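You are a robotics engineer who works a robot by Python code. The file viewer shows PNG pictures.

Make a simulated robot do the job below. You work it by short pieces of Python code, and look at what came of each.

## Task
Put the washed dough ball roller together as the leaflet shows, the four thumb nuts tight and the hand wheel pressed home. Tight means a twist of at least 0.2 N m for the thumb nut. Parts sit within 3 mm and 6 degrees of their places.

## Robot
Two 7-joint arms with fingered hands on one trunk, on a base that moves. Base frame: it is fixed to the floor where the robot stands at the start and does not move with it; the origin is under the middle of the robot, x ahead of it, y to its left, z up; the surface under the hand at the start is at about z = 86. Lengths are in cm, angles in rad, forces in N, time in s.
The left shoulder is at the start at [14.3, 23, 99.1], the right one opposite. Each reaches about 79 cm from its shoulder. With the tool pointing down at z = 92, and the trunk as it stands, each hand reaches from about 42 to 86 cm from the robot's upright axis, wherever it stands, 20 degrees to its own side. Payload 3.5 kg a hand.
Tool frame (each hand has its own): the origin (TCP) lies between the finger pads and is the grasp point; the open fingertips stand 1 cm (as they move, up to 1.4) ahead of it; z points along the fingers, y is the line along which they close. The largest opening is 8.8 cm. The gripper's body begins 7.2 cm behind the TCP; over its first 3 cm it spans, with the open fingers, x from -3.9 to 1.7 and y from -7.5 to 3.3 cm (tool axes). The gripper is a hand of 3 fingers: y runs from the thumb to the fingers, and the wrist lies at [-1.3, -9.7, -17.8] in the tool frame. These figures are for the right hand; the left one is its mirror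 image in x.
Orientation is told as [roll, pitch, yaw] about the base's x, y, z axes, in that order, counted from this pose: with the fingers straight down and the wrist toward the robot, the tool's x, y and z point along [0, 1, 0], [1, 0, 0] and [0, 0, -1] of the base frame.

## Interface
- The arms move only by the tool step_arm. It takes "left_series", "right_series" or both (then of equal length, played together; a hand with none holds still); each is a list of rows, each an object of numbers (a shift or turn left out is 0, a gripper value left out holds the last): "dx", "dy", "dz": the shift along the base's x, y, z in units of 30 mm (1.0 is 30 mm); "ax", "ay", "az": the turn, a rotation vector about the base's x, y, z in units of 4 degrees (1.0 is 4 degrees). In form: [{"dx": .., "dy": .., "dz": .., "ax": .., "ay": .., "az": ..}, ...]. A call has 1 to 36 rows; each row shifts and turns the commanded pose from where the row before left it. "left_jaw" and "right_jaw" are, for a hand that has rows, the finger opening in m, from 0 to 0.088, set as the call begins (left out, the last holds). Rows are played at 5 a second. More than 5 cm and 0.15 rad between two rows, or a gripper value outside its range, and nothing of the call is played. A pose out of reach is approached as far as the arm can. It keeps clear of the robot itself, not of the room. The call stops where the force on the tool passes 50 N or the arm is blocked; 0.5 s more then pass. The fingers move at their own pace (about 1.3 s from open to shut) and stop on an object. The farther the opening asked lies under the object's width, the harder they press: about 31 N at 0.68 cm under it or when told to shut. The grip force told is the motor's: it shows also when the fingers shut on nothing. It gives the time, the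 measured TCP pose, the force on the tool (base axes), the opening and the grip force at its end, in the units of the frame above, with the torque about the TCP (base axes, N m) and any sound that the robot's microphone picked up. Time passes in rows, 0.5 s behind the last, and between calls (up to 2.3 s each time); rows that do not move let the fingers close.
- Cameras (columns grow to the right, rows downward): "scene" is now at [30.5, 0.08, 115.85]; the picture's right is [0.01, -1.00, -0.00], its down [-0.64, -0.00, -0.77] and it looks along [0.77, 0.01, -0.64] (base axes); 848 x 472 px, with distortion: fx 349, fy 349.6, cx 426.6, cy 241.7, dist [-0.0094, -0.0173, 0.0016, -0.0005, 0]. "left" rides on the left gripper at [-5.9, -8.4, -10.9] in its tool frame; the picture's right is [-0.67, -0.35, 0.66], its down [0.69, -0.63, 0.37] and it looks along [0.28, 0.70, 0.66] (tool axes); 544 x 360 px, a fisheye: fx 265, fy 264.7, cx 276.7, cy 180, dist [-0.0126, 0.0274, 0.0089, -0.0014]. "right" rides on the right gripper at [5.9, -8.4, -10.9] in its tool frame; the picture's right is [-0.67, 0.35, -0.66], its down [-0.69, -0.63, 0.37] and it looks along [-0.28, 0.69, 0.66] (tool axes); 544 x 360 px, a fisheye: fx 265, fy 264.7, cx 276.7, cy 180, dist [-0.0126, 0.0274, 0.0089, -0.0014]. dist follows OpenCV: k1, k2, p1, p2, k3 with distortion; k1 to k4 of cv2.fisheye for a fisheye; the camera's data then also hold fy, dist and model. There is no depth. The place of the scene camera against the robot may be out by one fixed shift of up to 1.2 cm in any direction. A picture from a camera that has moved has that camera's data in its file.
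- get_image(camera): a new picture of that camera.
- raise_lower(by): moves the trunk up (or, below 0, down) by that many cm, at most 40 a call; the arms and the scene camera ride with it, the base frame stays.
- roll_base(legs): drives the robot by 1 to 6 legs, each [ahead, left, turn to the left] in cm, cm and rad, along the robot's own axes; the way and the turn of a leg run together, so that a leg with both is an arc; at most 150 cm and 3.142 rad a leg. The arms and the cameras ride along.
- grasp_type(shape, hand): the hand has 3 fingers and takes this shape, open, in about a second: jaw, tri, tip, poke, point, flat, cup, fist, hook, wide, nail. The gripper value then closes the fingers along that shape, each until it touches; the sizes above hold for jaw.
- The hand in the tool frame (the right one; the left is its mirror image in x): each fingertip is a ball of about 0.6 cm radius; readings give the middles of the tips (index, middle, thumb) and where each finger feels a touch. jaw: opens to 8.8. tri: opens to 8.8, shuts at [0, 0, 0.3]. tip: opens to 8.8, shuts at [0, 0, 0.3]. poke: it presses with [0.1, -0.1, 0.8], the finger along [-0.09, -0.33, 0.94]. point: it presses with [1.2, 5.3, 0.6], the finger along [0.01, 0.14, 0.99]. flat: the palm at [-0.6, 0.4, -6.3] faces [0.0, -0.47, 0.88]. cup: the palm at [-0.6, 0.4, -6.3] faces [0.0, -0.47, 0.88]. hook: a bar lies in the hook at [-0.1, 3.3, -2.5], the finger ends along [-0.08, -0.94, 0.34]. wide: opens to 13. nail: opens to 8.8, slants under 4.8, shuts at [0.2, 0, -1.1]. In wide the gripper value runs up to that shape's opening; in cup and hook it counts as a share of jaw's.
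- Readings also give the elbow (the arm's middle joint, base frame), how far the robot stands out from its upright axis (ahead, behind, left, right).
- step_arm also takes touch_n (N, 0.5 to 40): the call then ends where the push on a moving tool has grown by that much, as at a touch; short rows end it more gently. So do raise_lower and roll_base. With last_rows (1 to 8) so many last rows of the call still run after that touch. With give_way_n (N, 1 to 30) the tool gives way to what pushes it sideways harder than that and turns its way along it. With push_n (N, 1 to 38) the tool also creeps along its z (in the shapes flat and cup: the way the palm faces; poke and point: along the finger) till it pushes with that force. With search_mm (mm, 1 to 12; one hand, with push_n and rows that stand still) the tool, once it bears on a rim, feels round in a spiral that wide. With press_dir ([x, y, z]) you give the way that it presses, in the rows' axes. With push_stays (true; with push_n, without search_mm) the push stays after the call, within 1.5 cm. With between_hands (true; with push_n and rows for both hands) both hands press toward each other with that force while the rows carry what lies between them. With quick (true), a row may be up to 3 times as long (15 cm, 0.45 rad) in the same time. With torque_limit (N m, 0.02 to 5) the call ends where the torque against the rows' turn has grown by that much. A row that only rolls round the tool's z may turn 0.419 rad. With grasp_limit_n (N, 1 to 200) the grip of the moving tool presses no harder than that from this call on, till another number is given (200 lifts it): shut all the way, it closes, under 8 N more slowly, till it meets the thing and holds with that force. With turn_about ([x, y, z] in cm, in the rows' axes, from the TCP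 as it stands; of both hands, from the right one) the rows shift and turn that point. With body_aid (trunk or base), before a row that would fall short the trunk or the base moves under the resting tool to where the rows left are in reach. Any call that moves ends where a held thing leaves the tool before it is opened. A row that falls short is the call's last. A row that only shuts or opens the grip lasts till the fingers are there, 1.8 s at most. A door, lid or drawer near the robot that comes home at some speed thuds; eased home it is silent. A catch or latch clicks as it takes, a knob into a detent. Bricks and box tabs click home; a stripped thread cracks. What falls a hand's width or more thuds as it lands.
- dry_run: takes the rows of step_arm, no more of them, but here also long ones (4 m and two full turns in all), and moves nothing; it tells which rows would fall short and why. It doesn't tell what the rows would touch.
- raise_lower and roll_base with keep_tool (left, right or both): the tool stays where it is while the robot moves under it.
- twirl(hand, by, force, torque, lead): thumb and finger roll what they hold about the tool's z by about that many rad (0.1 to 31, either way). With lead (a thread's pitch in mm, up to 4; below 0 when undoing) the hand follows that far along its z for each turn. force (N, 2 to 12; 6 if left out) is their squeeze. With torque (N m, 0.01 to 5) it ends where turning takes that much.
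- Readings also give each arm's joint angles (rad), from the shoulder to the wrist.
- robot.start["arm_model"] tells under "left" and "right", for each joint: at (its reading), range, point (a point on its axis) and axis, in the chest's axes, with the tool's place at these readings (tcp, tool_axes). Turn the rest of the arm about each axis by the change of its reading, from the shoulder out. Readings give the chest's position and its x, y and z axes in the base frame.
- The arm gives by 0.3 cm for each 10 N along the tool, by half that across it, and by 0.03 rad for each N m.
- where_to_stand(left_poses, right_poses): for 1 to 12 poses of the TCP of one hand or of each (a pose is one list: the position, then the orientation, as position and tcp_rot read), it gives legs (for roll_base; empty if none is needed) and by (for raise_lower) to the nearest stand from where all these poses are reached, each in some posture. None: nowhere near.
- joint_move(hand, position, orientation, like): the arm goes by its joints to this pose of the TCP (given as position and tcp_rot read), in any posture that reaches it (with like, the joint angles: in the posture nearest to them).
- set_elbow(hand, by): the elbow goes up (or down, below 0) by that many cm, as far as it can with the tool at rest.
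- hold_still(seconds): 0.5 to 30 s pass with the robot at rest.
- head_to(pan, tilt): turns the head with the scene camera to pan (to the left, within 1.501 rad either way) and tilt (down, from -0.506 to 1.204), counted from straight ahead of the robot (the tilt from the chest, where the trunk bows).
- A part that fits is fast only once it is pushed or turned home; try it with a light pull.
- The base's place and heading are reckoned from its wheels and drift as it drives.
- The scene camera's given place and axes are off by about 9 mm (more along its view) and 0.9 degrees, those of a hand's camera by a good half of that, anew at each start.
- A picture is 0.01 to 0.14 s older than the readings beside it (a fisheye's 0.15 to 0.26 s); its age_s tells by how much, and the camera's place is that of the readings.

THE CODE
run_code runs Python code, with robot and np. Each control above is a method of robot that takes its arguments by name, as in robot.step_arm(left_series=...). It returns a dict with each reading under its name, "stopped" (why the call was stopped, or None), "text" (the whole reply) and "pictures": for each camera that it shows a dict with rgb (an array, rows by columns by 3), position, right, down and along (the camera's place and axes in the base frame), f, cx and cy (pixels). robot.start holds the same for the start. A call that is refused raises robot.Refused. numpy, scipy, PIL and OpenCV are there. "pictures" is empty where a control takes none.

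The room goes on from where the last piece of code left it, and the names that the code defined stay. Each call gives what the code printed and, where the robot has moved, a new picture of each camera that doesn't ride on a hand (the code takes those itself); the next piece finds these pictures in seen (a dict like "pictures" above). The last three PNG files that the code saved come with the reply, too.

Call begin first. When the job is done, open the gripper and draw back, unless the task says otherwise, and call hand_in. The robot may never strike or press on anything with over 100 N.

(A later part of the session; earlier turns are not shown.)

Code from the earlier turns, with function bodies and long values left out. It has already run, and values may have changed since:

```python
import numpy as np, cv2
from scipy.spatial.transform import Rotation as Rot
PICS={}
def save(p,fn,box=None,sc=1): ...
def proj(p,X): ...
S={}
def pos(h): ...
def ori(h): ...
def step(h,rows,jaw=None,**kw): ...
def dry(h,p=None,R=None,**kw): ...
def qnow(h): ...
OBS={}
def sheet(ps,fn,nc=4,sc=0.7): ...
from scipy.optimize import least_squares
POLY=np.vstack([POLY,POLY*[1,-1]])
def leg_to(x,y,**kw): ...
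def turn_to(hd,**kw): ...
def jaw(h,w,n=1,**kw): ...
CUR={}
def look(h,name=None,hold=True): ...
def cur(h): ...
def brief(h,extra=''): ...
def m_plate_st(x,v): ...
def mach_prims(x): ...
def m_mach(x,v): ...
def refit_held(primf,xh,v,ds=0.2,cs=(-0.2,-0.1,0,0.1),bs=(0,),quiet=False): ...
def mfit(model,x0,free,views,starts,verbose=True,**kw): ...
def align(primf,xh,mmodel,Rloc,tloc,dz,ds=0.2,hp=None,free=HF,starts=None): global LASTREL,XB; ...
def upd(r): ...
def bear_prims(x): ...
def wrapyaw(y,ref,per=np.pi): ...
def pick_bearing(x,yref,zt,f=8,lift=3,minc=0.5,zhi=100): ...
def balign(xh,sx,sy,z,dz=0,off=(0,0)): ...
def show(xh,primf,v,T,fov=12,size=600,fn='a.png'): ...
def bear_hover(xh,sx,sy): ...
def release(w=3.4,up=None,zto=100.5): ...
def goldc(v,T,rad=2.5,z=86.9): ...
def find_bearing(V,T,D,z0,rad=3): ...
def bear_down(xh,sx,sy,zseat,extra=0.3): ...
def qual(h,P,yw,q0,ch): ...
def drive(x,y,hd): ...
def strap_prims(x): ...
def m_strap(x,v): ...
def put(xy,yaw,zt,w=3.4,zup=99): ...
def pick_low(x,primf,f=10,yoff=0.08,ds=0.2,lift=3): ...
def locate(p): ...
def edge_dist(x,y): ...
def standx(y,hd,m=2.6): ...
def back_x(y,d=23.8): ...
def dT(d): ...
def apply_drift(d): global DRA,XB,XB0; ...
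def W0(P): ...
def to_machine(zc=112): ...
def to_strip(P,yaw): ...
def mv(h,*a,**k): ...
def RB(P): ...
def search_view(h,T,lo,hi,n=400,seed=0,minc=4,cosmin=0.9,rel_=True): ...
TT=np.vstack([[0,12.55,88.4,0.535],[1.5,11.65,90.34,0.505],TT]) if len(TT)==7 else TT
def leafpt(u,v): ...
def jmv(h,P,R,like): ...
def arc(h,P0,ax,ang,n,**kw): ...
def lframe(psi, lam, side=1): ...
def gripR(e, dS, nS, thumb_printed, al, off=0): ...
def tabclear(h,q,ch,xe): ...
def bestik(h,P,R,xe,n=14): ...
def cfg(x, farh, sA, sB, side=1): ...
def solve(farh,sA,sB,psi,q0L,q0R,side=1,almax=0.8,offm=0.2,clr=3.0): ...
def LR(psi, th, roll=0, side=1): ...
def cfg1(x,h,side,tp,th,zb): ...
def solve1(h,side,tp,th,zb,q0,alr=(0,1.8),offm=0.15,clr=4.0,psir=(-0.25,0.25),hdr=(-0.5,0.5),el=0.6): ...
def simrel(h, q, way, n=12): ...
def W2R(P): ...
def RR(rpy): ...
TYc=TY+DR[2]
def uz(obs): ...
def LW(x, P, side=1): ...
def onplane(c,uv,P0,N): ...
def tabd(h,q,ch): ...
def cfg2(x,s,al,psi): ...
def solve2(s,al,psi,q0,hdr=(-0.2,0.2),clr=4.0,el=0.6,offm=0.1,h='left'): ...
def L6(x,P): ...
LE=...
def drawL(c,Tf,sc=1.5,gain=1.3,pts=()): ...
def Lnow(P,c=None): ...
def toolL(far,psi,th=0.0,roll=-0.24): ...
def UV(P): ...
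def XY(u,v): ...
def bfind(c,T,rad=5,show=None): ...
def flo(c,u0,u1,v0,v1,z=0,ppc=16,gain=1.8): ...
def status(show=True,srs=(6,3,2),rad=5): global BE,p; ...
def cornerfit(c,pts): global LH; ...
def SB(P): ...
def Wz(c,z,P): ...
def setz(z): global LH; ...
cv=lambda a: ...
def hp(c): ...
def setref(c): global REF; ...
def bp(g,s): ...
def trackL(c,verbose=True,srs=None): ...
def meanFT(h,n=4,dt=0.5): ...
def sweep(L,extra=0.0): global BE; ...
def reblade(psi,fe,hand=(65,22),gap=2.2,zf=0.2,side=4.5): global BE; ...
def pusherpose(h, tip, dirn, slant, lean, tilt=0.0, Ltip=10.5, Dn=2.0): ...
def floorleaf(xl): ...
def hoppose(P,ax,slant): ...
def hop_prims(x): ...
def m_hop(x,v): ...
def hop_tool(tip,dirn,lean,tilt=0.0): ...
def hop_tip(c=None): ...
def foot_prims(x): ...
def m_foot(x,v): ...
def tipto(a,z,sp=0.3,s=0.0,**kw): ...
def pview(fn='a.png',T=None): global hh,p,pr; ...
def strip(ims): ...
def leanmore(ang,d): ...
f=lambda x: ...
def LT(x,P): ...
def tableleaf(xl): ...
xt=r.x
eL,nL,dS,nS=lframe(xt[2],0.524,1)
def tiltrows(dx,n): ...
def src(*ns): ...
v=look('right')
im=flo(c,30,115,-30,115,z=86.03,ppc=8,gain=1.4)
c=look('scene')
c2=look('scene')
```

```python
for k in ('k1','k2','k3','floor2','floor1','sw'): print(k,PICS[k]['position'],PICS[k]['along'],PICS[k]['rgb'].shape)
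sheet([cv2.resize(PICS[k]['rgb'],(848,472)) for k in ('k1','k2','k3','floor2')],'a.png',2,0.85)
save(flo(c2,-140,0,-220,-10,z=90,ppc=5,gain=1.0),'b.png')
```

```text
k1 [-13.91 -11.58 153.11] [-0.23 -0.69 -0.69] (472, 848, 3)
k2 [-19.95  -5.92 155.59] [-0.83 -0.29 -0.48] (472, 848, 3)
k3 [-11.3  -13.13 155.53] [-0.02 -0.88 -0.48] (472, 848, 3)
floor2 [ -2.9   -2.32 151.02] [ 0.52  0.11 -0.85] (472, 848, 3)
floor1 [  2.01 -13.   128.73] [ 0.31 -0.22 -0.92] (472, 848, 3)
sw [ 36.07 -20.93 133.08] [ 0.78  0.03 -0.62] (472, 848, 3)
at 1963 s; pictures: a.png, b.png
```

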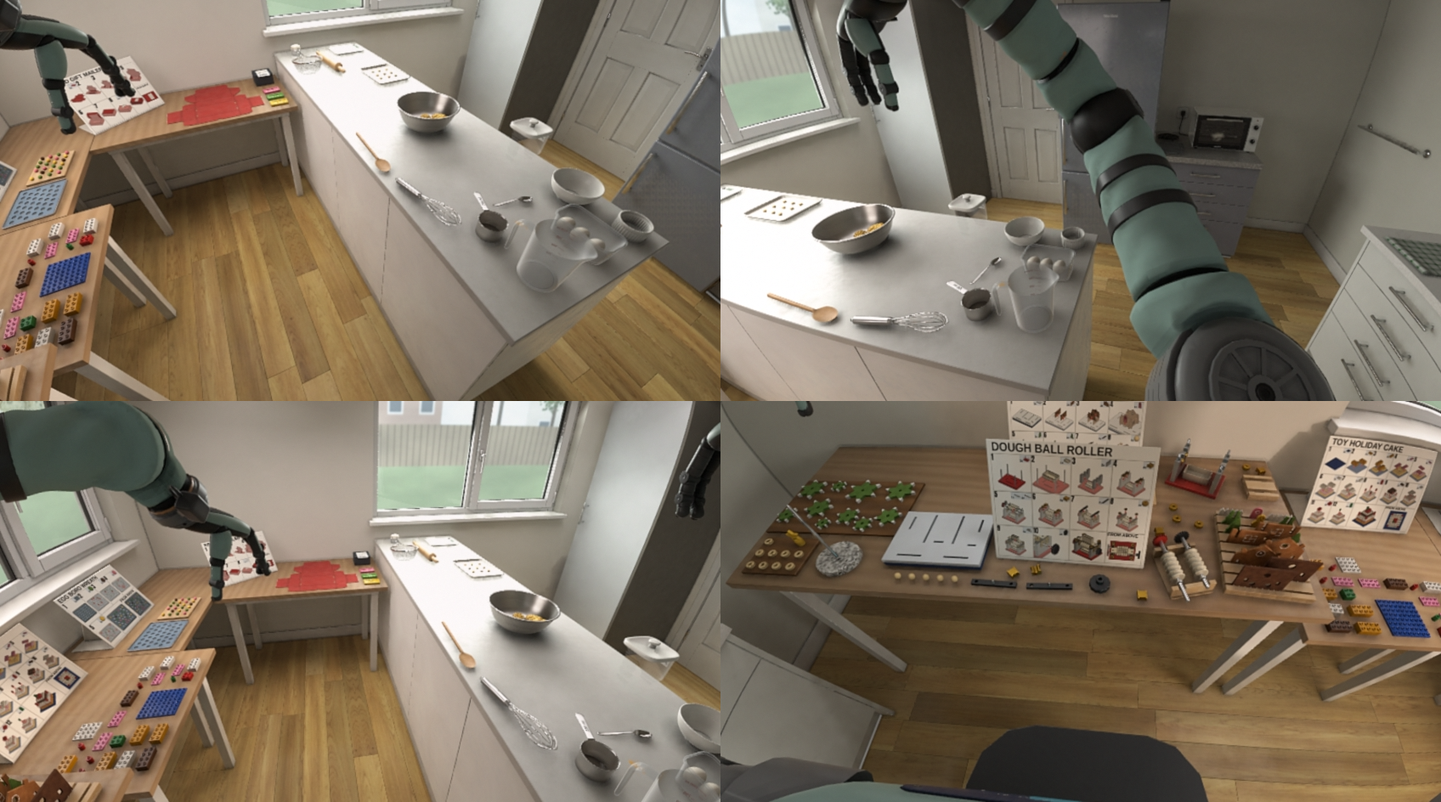

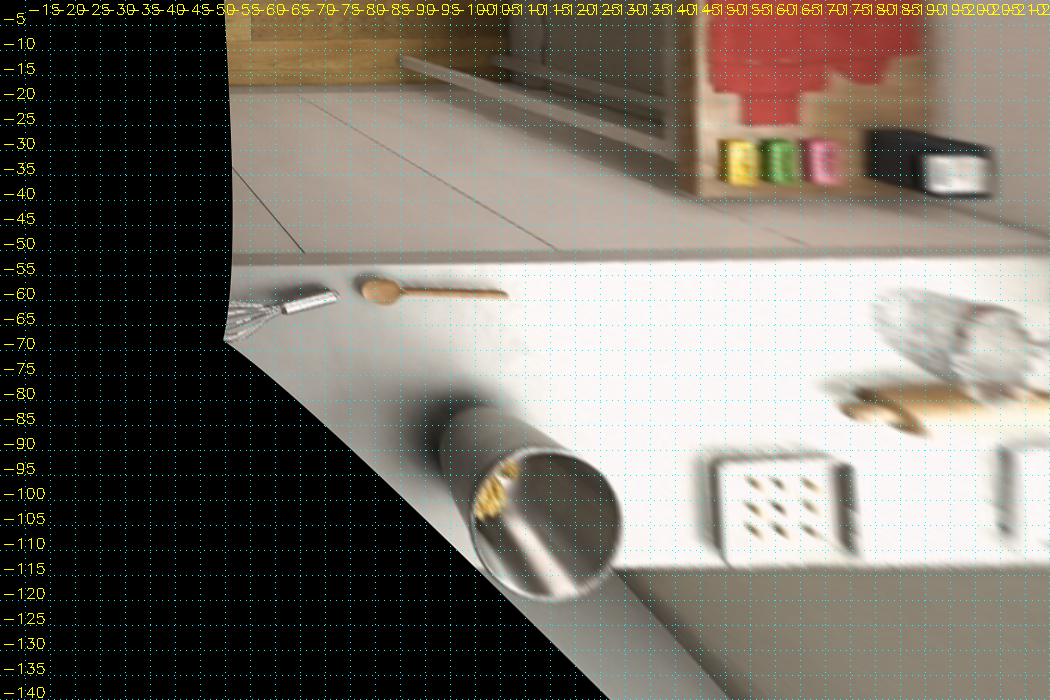

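```python
print(TT, POLY)
P0=LT(xt,(20.3,0,0))-0.5*nL; print(P0, UV(P0), pos('left')-P0)
r=mv('left',d=0.3*nL+[0,0,0.08],R=Rot.from_rotvec(-eL*0.03).as_matrix()@cur('left')[1],sp=0.2)
print(meanFT('left',2))
for k in range(3):
    rows,pp,RRr=arc('left',P0,-eL,0.093,8)
    for q in rows: q['dz']+=0.05/3/8
    r=step('left',rows+[{}]*2); CUR.pop('left',None); brief('left'); print(S['left_mean force'],S.get('left_touch'))
    if r['stopped']: break
```

```text
[[  0.    12.55  88.4    0.54]
 [  1.5   11.65  90.34   0.51]
 [  7.5    8.3   97.93   0.38]
 [ 13.5    5.1  104.99   0.27]
 [ 19.5    2.25 111.7    0.18]
 [ 25.5    0.36 117.76   0.11]
 [ 33.5   -1.9  126.19   0.04]
 [ 39.4   -2.6  131.9    0.02]
 [ 43.5   -2.9  136.07   0.  ]] [[ 17.5   9.8]
 [ 12.8  14. ]
 [  9.5  15.3]
 [  0.   16.5]
 [-15.   16.5]
 [ 17.5  -9.8]
 [ 12.8 -14. ]
 [  9.5 -15.3]
 [  0.  -16.5]
 [-15.  -16.5]]
[69.89 15.69 86.03] [71.24  7.45] [-13.14  -1.98  23.34]
 l p [57.03, 13.71, 109.28] r [-0.006, -0.503, 0.14] F [-2.3, 0.1, 2.5] T [0.01, -0.05, 0.0] w 0.0 g 24.5 
(array([-2.04, -0.28,  2.02]), array([-0.03, -0.06, -0.02]))
 l p [59.38, 14.07, 110.41] r [-0.004, -0.406, 0.14] F [0.2, -0.4, -1.4] T [0.02, -0.04, 0.03] w 0.0 g 24.5 
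[-0.09, 0.09, -1.87] [[-0.76, -0.11, 0.38], [0.95, -0.01, 0.29], [-0.04, -0.35, 0.22]]
 l p [61.52, 14.37, 111.36] r [-0.004, -0.315, 0.14] F [-0.3, -0.3, -2.4] T [0.01, -0.03, 0.01] w 0.0 g 24.1 
[0.14, 0.03, -1.73] [[-0.68, 0.08, 0.32], [0.68, -0.01, 0.24], [-0.02, -0.29, 0.2]]
 l p [64.06, 14.84, 112.03] r [-0.003, -0.222, 0.14] F [-0.4, -0.1, -2.2] T [0.01, 0.0, -0.01] w 0.0 g 23.6 
[0.29, -0.41, -1.8] [[-0.78, 0.02, 0.29], [0.7, -0.01, 0.26], [-0.05, -0.27, 0.24]]
at 1972 s; pictures: scene
```

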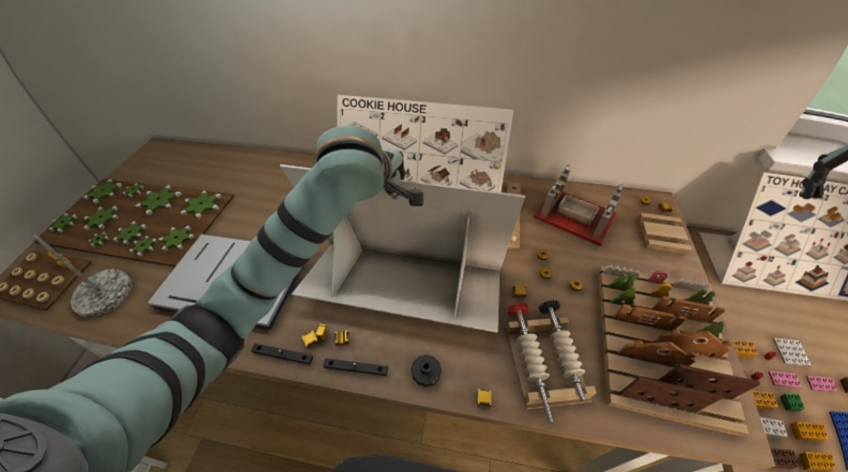

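```python
mv('left',d=[0,0,1.2],sp=0.15); print(meanFT('left',3),S.get('left_touch'))
mv('left',d=[0,0,3],sp=0.4); print(meanFT('left',2),S.get('left_touch'))
v=look('right'); save(v,'a.png',sc=1.3)
```

```text
l p [64.1, 14.79, 113.28] r [-0.003, -0.222, 0.138] F [-0.4, -0.7, -3.2] T [-0.01, -0.02, -0.01] w 0.0 g 23.9 
(array([ 0.01, -0.06, -2.83]), array([-0.01, -0.01, -0.02])) [[-0.94, -0.11, 0.32], [0.79, 0.1, 0.29], [-0.13, -0.31, 0.25]]
 l p [64.03, 14.67, 116.41] r [-0.003, -0.222, 0.14] F [-0.4, 0.3, -3.6] T [0.03, -0.08, 0.03] w 0.0 g 24.2 
(array([-0.14, -0.34, -2.68]), array([ 0.01, -0.01, -0.03])) [[-0.56, 0.02, 0.28], [1.0, 0.15, 0.37], [0.13, -0.23, 0.2]]
at 1979 s; pictures: scene, a.png
```

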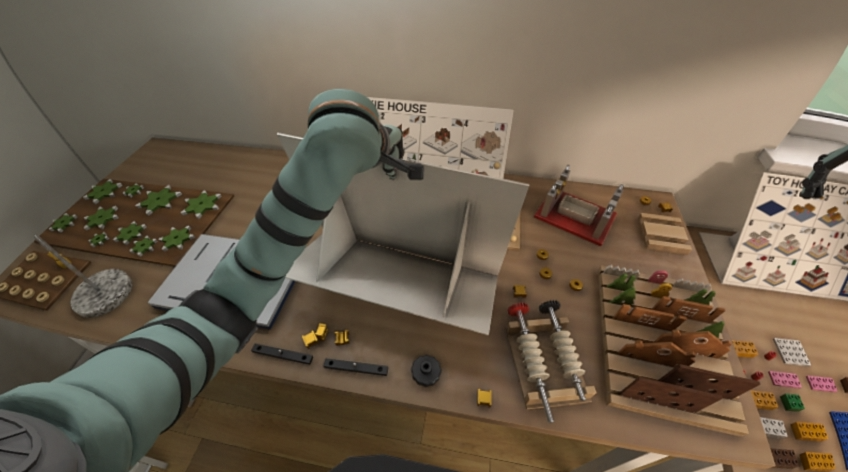

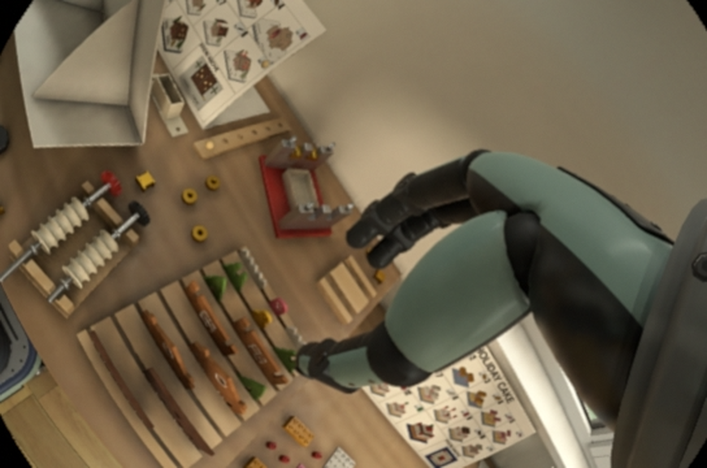

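```python
mv('left',d=[0,0,5],sp=0.6); print(meanFT('left',2),S.get('left_touch'))
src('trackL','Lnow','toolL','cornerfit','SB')
print(LE)
c=look('scene'); save(c,'a.png',box=(230,60,600,380),sc=3)
```

```text
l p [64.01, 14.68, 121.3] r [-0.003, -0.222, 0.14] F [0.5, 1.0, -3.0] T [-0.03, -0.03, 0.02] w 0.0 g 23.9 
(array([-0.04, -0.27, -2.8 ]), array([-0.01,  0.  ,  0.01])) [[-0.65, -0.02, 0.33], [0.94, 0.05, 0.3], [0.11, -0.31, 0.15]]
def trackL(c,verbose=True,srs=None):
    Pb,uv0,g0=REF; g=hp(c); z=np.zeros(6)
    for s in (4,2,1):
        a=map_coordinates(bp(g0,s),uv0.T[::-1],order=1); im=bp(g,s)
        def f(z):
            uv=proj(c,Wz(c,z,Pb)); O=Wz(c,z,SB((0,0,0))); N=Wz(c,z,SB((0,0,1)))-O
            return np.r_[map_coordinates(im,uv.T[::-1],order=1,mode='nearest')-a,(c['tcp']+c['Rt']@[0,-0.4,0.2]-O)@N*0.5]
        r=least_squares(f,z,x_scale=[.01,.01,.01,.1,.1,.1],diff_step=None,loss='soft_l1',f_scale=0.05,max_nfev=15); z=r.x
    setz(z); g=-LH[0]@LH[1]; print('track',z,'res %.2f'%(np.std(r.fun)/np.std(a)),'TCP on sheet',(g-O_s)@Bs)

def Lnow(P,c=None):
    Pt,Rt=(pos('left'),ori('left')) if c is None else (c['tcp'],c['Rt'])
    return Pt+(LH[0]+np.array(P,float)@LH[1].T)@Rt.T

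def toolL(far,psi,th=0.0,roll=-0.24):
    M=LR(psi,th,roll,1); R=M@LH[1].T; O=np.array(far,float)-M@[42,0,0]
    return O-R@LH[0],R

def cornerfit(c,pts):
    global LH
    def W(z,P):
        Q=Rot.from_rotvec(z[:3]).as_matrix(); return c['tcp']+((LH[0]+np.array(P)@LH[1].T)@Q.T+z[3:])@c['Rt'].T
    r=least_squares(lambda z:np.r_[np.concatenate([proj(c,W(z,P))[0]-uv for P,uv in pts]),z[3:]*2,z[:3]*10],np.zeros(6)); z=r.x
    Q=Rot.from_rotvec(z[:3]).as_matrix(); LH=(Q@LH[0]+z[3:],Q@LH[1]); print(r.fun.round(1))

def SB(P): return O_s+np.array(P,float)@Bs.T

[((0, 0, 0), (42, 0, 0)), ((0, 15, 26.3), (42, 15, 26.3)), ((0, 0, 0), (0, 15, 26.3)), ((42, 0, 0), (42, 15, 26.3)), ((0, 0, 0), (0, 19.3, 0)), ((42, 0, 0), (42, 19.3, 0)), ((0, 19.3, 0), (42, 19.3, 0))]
at 1983 s; pictures: scene, a.png
```

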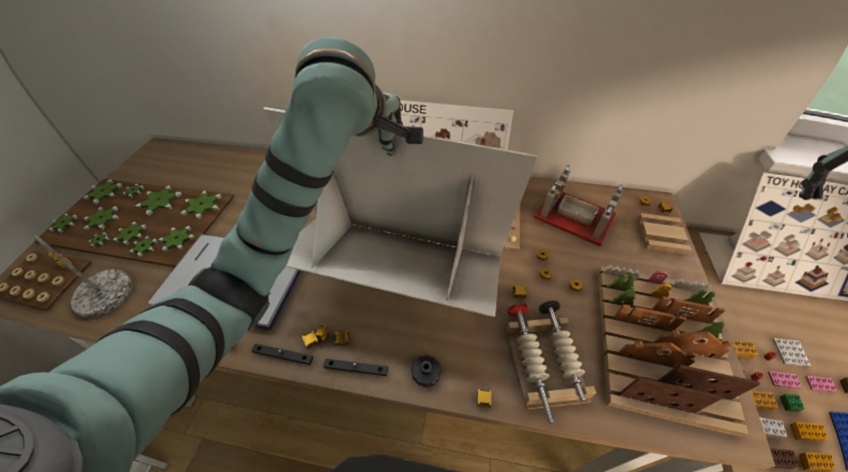

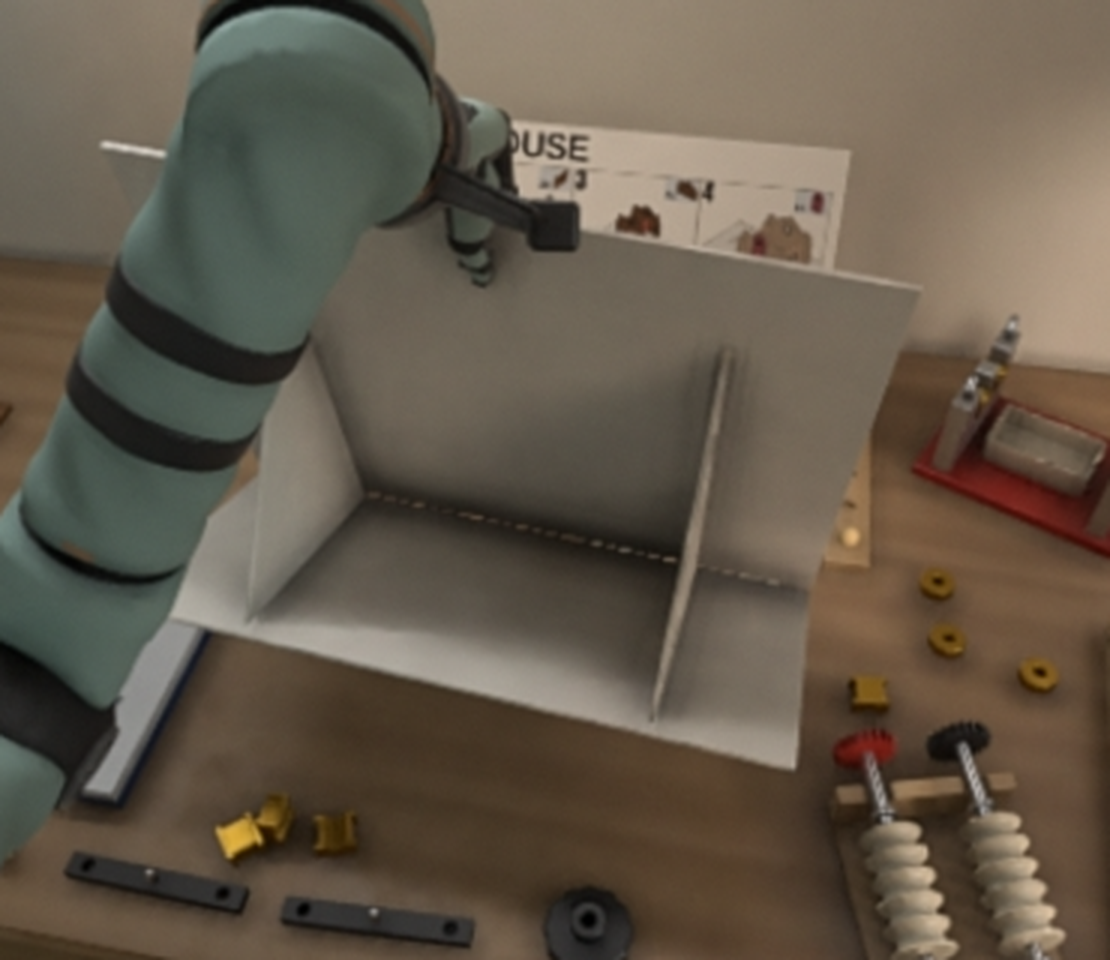

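```python
def leaf_fit(c,pts,x0,h='left'):
    r=least_squares(lambda x:np.concatenate([proj(c,L6(x,P))[0]-uv for P,uv in pts]),x0); x=r.x
    print('x',x,'res',r.fun.round(1)); M=LR(x[3],x[4],x[5],1)
    print('TCP in leaf',(pos(h)-x[:3])@M, 'a-dir',M[:,0],'c-dir',M[:,2])
    return x
pts=[((0,15,26.3),(263.7,107.3)),((42,15,26.3),(536.3,155.7)),((0,19.3,0),(287,265.7)),((42,19.3,0),(494.7,316.3)),((42,0,0),(499,256.3))]
x6=leaf_fit(c,pts,np.array([67.5,35.9,96,-1.43,0,-0.28]))
LH=((x6[:3]-pos('left'))@ori('left'),ori('left').T@LR(x6[3],x6[4],x6[5],1))
print(Lnow([(0,0,0),(42,0,0),(0,19.3,0),(42,19.3,0)]))
print(W2R(pos('left')),W2R(pos('right')),S['trunk travel left (down, up)'])
q=simrel('left',qnow('left'),[(W2R(pos('left')),[0,-0.222,0.03],39.4),([53,16,95],[0,-0.222,0],30),([55,16,60],[0,-0.222,0],10),([56,16,40],[0,-0.222,0],0),([56,16,27],[0,-0.222,0],0),([49,16,23.3],[0,-0.5,0],0)])
```

```text
x [69.24 35.74 95.01 -1.53  0.01 -0.28] res [  3.9   6.2  -0.7   1.3 -10.8  -4.8   1.7  -1.3   5.8  -3.2]
TCP in leaf [20.46 13.22 23.82] a-dir [ 0.04 -1.   -0.01] c-dir [ 0.28 -0.    0.96]
[[ 69.24  35.74  95.01]
 [ 70.79  -6.23  94.4 ]
 [ 50.73  34.98 100.43]
 [ 52.28  -6.99  99.82]]
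[ 53.54  16.01 121.28] [ 42.38 -36.21 128.  ] [-39.4, 6.1]
[53, 16, 95] err 0.0 margin 0.57 [ 0.63  0.64 -0.62  1.92  0.69 -1.62  1.39] elbow [ 21.62  38.4  102.81]
[55, 16, 60] err 0.0 margin 0.6 [ 0.59  0.64 -0.68  1.88  0.29 -1.33  1.41] elbow [22.3  38.53 75.46]
[56, 16, 40] err 0.0 margin 0.64 [ 0.6   0.6  -0.65  1.8   0.03 -1.15  1.42] elbow [22.74 37.47 59.92]
[56, 16, 27] err 0.0 margin 0.75 [ 0.65  0.41 -0.7   1.21 -0.45 -0.71  1.61] elbow [23.48 31.88 57.89]
[49, 16, 23.3] err 0.0 margin 0.47 [ 0.53  0.3  -0.79  0.97 -1.37 -0.85  2.53] elbow [18.76 29.52 56.64]
at 1983 s; pictures: none, as the robot has not moved
```

```python
pts=[((0,15,26.3),(263.7,107.3)),((42,15,26.3),(536.3,155.7)),((42,19.3,0),(494.7,316.3)),((42,0,0),(499,256.3)),((8.6,0.3,0.3),(351.5,224))]
x6=leaf_fit(c,pts,np.array([67.5,35.9,96,-1.43,0,-0.28]))
LH=((x6[:3]-pos('left'))@ori('left'),ori('left').T@LR(x6[3],x6[4],x6[5],1))
print(Lnow([(0,0,0),(42,0,0),(0,19.3,0),(42,19.3,0)]))
save(drawL(c,Lnow),'a.png')
for k in ('fsheet','fg0','fh0','fi0','fg1','fh1','fi1'): OBS.pop(k,None)
```

```text
x [67.12 36.68 96.08 -1.51  0.05 -0.33] res [-0.1  0.2  0.3 -0.1 -0.3 -0.2 -0.1  0.2  0.1 -0. ]
TCP in leaf [20.46 12.87 23.32] a-dir [ 0.06 -1.   -0.05] c-dir [ 0.33 -0.03  0.94]
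[[ 67.12  36.68  96.08]
 [ 69.84  -5.18  93.99]
 [ 48.94  35.18 102.4 ]
 [ 51.67  -6.68 100.3 ]]
at 1983 s; pictures: a.png
```

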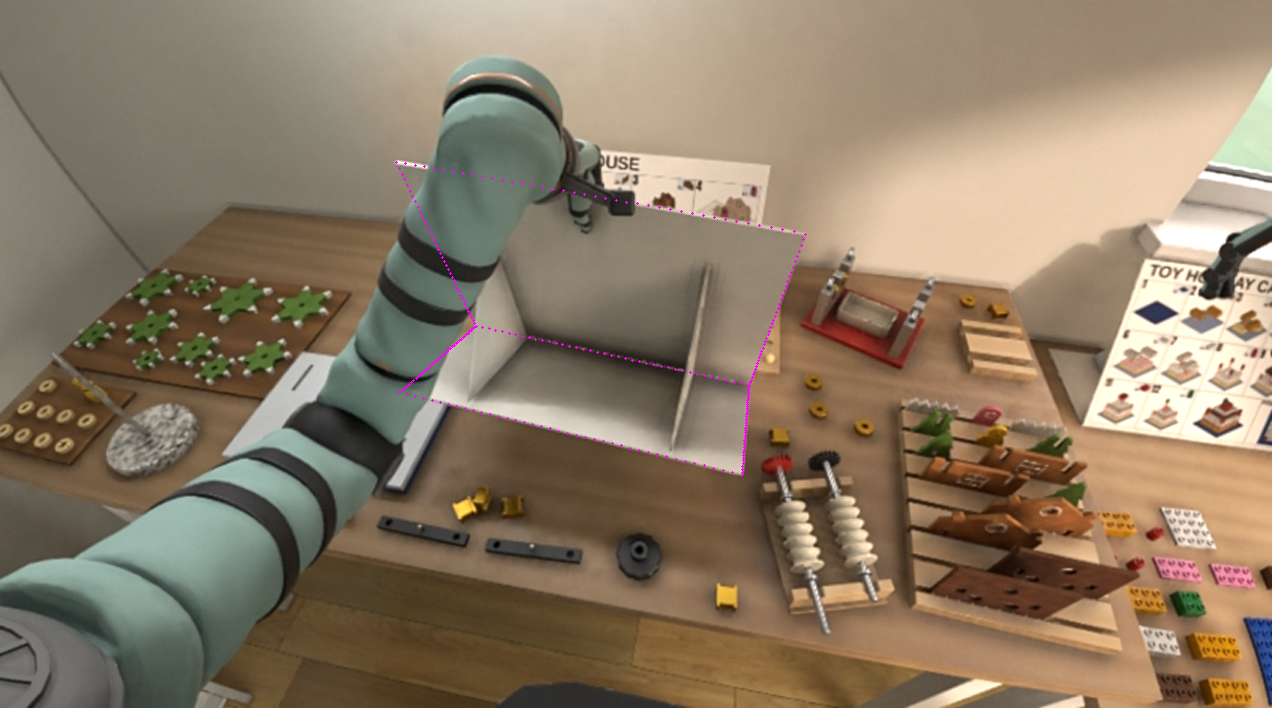

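```python
leg_to(*XY(-15,-8)); print(meanFT('left',1))
leg_to(*XY(-30,12)); print(meanFT('left',1))
turn_to(TYc+np.pi/2); CUR.clear(); print(meanFT('left',1),S['robot x, y, heading'],UV(np.array(S['robot x, y, heading'])))
upd(robot.head_to(pan=0.2,tilt=1.1))
c=look('scene'); save(drawL(c,Lnow),'a.png'); print(S['stands out'])
```

```text
(array([-0.16,  0.14, -2.68]), array([-0.02, -0.03,  0.  ]))
(array([-0.1 , -0.22, -2.73]), array([-0.05, -0.03,  0.02]))
(array([-0.14, -0.09, -2.54]), array([-0.02, -0.02,  0.  ])) [-30.95, 8.93, 1.683] [-29.7   12.47]
[56.9, 24.5, 36.9, 59.7]
at 1995 s; pictures: scene, a.png
```

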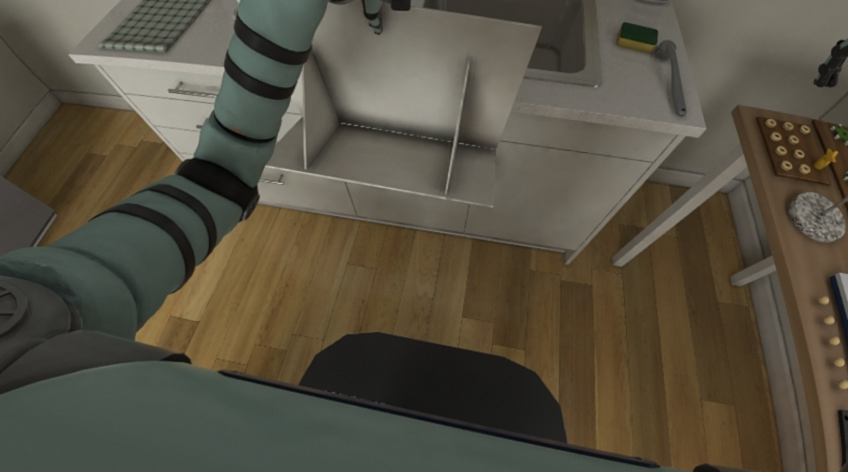

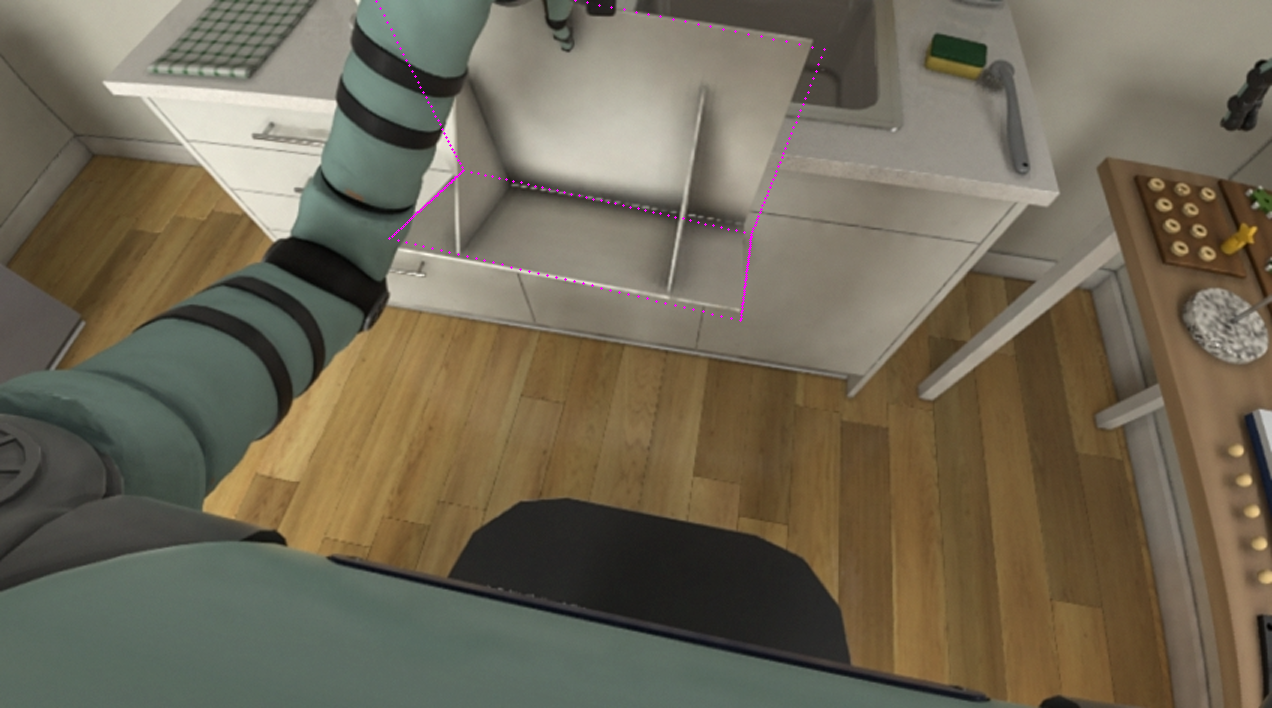

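```python
print(dry('right',RB([44,-32,102]),RR([0,0,0.2])))
mv('right',RB([44,-32,102]),RR([0,0,0.2]),sp=2.5)
print(dry('left',RB([55,16,92]),RR([0,-0.222,0.03])))
mv('left',RB([55,16,92]),RR([0,-0.222,0.03]),sp=1.5)
upd(robot.raise_lower(by=-20)); CUR.clear(); brief('left'); print(S['trunk travel left (down, up)'],S['stands out'],S['stopped'])
upd(robot.raise_lower(by=max(-40,S['trunk travel left (down, up)'][0]+0.5))); CUR.clear(); brief('left'); brief('right'); print(S['trunk travel left (down, up)'],S['stands out'],S['stopped'])
upd(robot.head_to(pan=0.25,tilt=0.65))
c=look('scene'); save(drawL(c,Lnow),'a.png')
```

```text
every row is in reach
right fingertips at the last pose, as now bent (base frame): [[-5.8, 59.0, 101.7], [-4.4, 59.5, 101.8], [-3.2, 53.2, 101.7]]
 r p [-4.07, 56.13, 101.99] r [0.0, -0.001, 1.885] F [-0.3, -0.3, 0.1] T [0.0, 0.02, 0.01] w 4.93 g 0.0 
every row is in reach
left fingertips at the last pose, as now bent (base frame): [[-52.7, 62.2, 91.8], [-54.1, 62.1, 91.8], [-53.2, 61.2, 91.7]]
 l p [-52.93, 61.75, 91.91] r [-0.001, -0.221, 1.715] F [0.6, -0.2, -1.7] T [0.05, -0.02, -0.02] w 0.0 g 24.0 
 l p [-53.18, 61.66, 72.04] r [-0.001, -0.223, 1.711] F [-0.7, 0.2, -2.8] T [0.0, 0.0, 0.01] w 0.0 g 24.3 
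[-19.4, 26.0] [58.4, 24.5, 30.9, 60.3] None
 l p [-53.13, 61.69, 53.41] r [-0.001, -0.223, 1.709] F [1.9, -0.2, -3.2] T [0.03, -0.01, 0.0] w 0.0 g 24.3 
 r p [-4.29, 56.17, 60.65] r [0.01, 0.06, 1.883] F [0.2, 0.1, 0.5] T [-0.03, 0.0, 0.0] w 4.93 g 0.0 
[-0.5, 44.9] [58.4, 25.1, 34.6, 57.5] None
at 2009 s; pictures: scene, a.png
```

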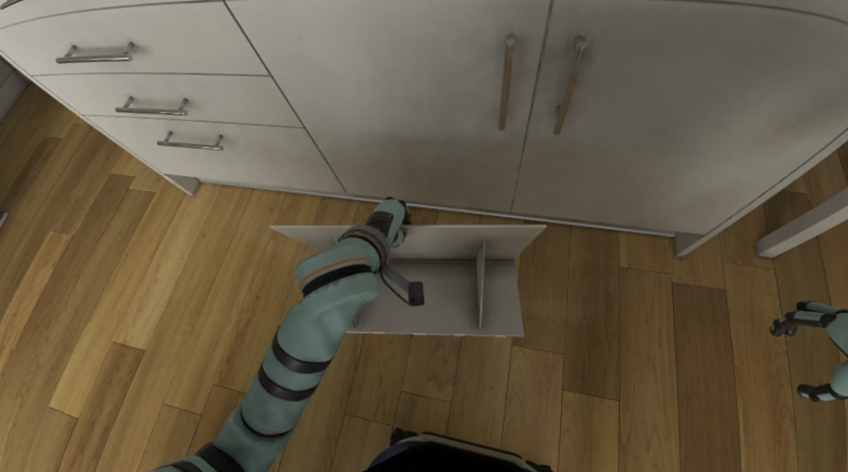

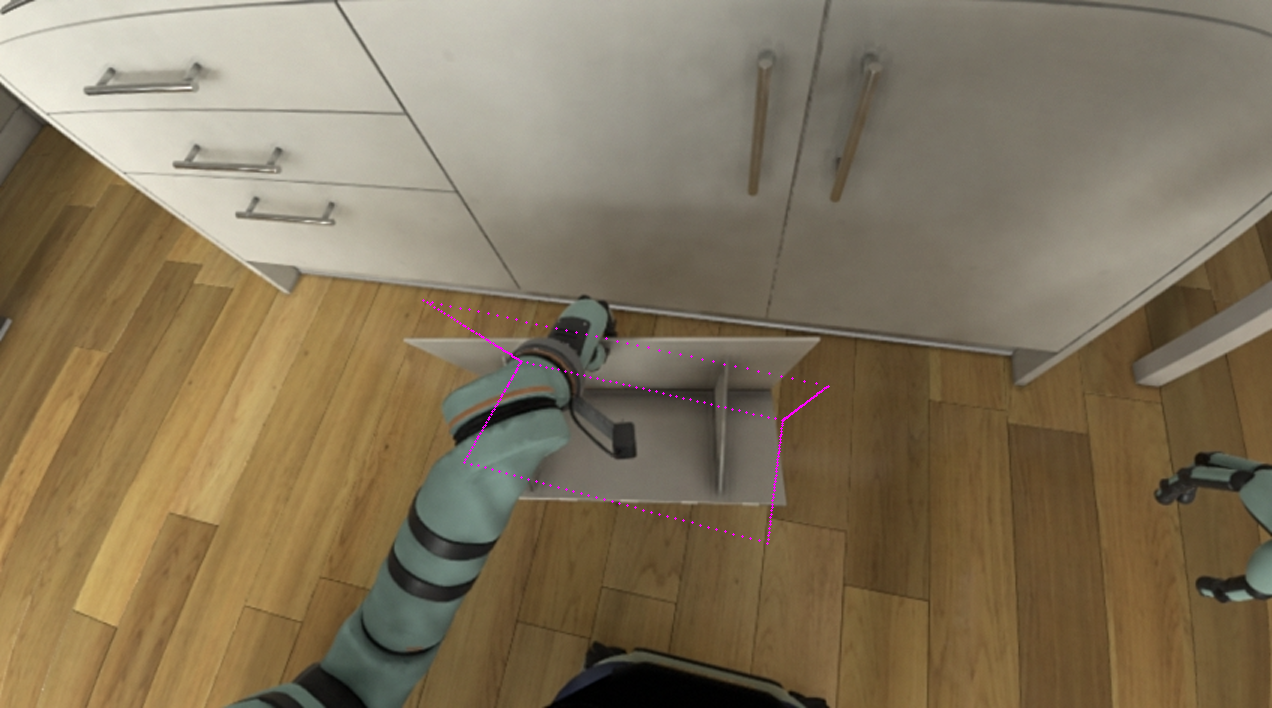

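```python
print(dry('left',RB([55,16,31]),RR([0,-0.222,-0.05])))
mv('left',RB([55,16,31]),RR([0,-0.222,-0.05]),sp=1.0); print(meanFT('left',3),S.get('left_touch'),S['left_fingertips'])
upd(robot.head_to(pan=0.2,tilt=0.8))
c=look('scene'); save(drawL(c,Lnow),'a.png'); save(c,'b.png',box=(260,120,600,360),sc=3)
```

```text
every row is in reach
left fingertips at the last pose, as now bent (base frame): [[-52.3, 62.3, 30.7], [-53.9, 62.0, 30.8], [-52.9, 61.2, 30.7]]
 l p [-53.17, 61.67, 30.94] r [-0.004, -0.218, 1.631] F [0.3, 0.4, -2.8] T [0.05, 0.0, 0.02] w 0.0 g 24.3 
(array([-0.06,  0.  , -2.93]), array([0.04, 0.01, 0.02])) [[-0.87, -0.13, 0.28], [0.93, 0.13, 0.31], [0.04, -0.32, 0.3]] [[-0.92, 0.35, 0.22], [0.87, 0.52, 0.28], [0.11, -0.62, 0.26]]
at 2018 s; pictures: scene, a.png, b.png
```

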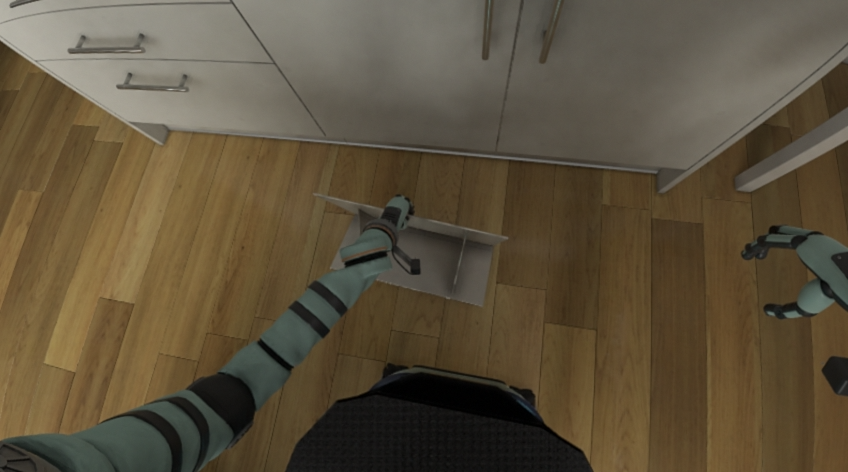

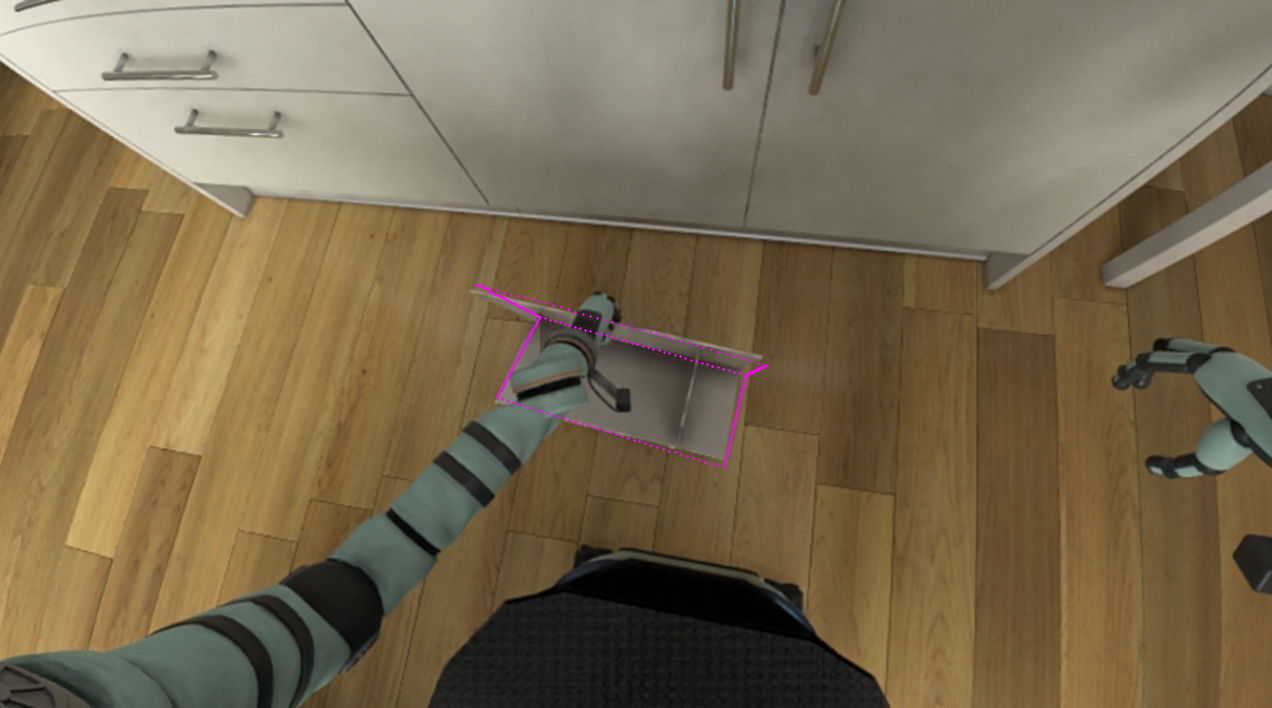

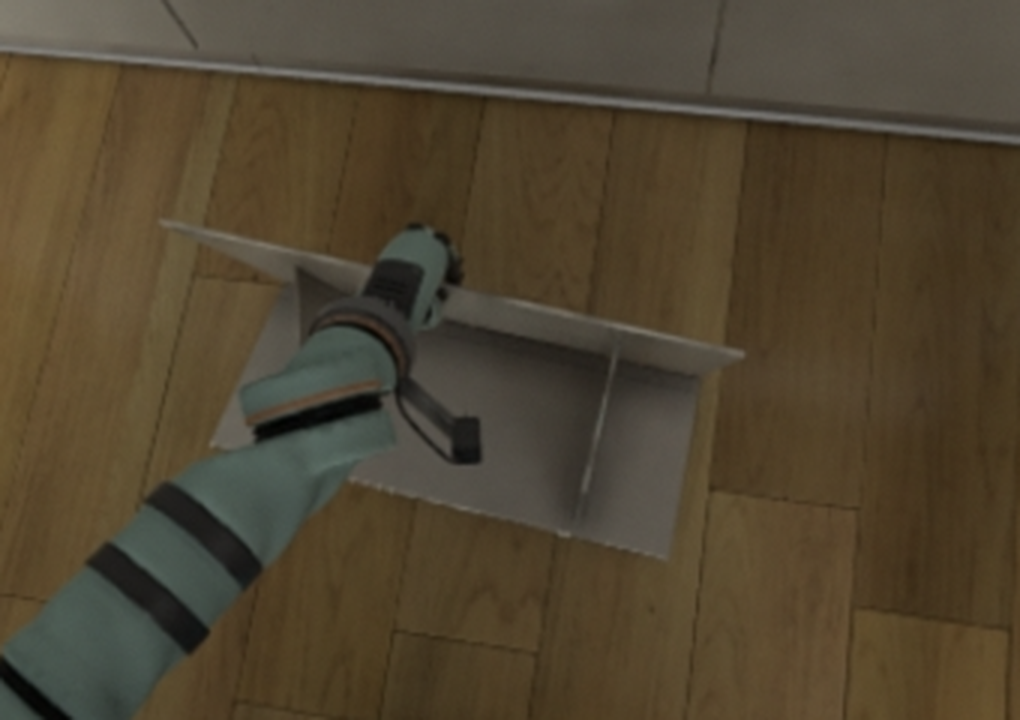

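```python
mv('left',RB([55,16,27.8]),sp=0.4,quiet=True)
for z in np.arange(27.3,25.4,-0.3):
    p=cur('left')[0].copy(); p[2]=z; mv('left',p,sp=0.15,quiet=True); F,T=meanFT('left',1); print(round(z,1),pos('left'),F,T)
    if F[2]>0.3: break
print(Lnow([(0,0,0),(42,0,0),(20.4,0,0)]))
```

```text
27.3 [-53.19  61.9   27.33] [ 0.04  0.16 -2.48] [ 0.02  0.01 -0.02]
27.0 [-53.07  61.75  27.04] [-0.09  0.16 -2.79] [ 0.02  0.01 -0.01]
26.7 [-53.08  61.75  26.74] [-0.48  0.17 -2.09] [-0.01 -0.02  0.01]
26.4 [-53.06  61.71  26.62] [-1.38 -0.76  1.08] [ 0.   -0.01  0.04]
[[-74.67  66.46   1.35]
 [-32.71  65.94  -0.61]
 [-54.29  66.21   0.4 ]]
at 2027 s; pictures: scene
```

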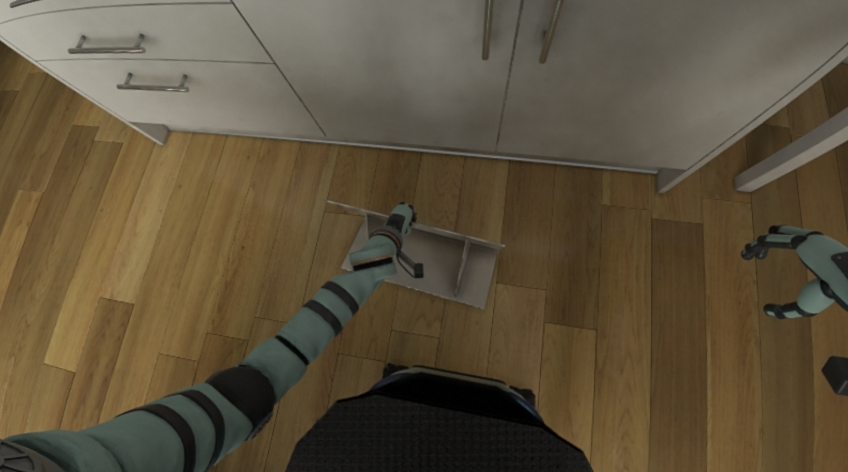

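```python
P0=np.array([-53.2,66.4,0.]); axx=np.array([1,0.02,0]); axx/=np.linalg.norm(axx)
CUR.pop('left',None)
for a in (0.1,0.1,0.06,0.03,0.03,0.02,0.02):
    rows,pp,RRr=arc('left',P0,axx,a,max(3,int(a/0.012)))
    r=step('left',rows+[{}]*3); CUR['left']=(pp,RRr); print(pos('left'),S['left_tcp_rot'],S['left_mean force'])
    if r['stopped'] or S['left_mean force'][2]>1.5: break
```

```text
[-53.01  59.19  25.81] [-0.004, -0.316, 1.632] [0.08, -0.05, -1.61]
[-53.07  56.54  25.15] [-0.011, -0.424, 1.638] [-0.17, -0.68, -0.79]
[-53.    55.06  24.4 ] [-0.018, -0.48, 1.64] [-0.05, -0.64, -0.84]
[-53.08  54.33  23.98] [-0.016, -0.51, 1.639] [0.24, -0.28, -1.13]
[-52.85  53.59  23.76] [-0.017, -0.536, 1.639] [0.04, 0.25, -0.17]
[-52.84  53.14  23.6 ] [-0.018, -0.566, 1.638] [-0.33, 3.33, 8.11]
at 2037 s; pictures: scene
```

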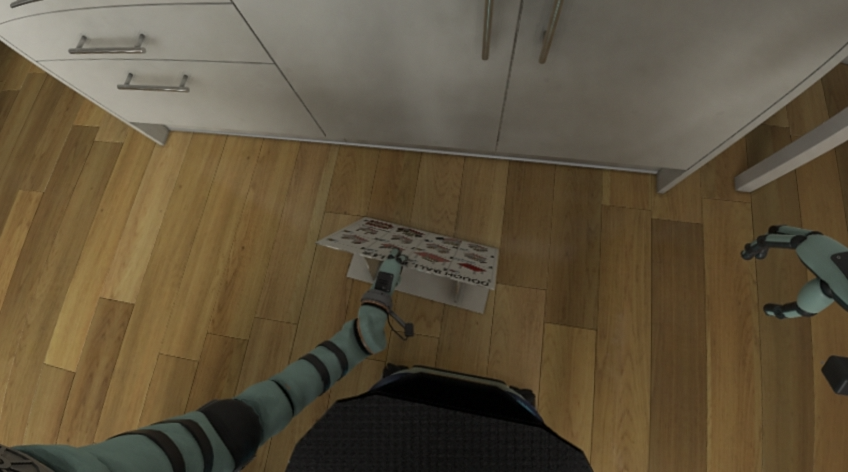

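```python
rows,pp,RRr=arc('left',P0,axx,-0.015,2); r=step('left',rows+[{}]*3); CUR['left']=(pp,RRr); print(pos('left'),S['left_mean force'])
FLG=(pos('left'),ori('left'),list(S['robot x, y, heading']))
jaw('left',3.5,n=5); print(S.get('left_touch'),S['left_mean force'])
CUR.pop('left',None); p0,R0_=cur('left')
mv('left',p0-R0_[:,2]*7,sp=0.7,touch_n=4)
mv('left',RB([48,30,52]),RR([0,-0.2,-0.1]),sp=2)
c=look('scene'); PICS['parked']=c; save(c,'b.png',box=(280,160,560,360),sc=4)
```

```text
[-52.94  53.57  23.57] [-1.18, 0.65, 2.42]
None [-0.25, -0.31, 0.08]
 l p [-52.74, 49.96, 29.38] r [-0.021, -0.55, 1.642] F [-0.1, 0.1, 0.8] T [-0.01, -0.03, -0.01] w 3.34 g 0.0 
 l p [-66.16, 53.34, 51.96] r [-0.003, -0.193, 1.587] F [-0.4, -0.3, -0.1] T [-0.01, -0.01, 0.0] w 3.34 g 0.1
at 2049 s; pictures: scene, b.png
```

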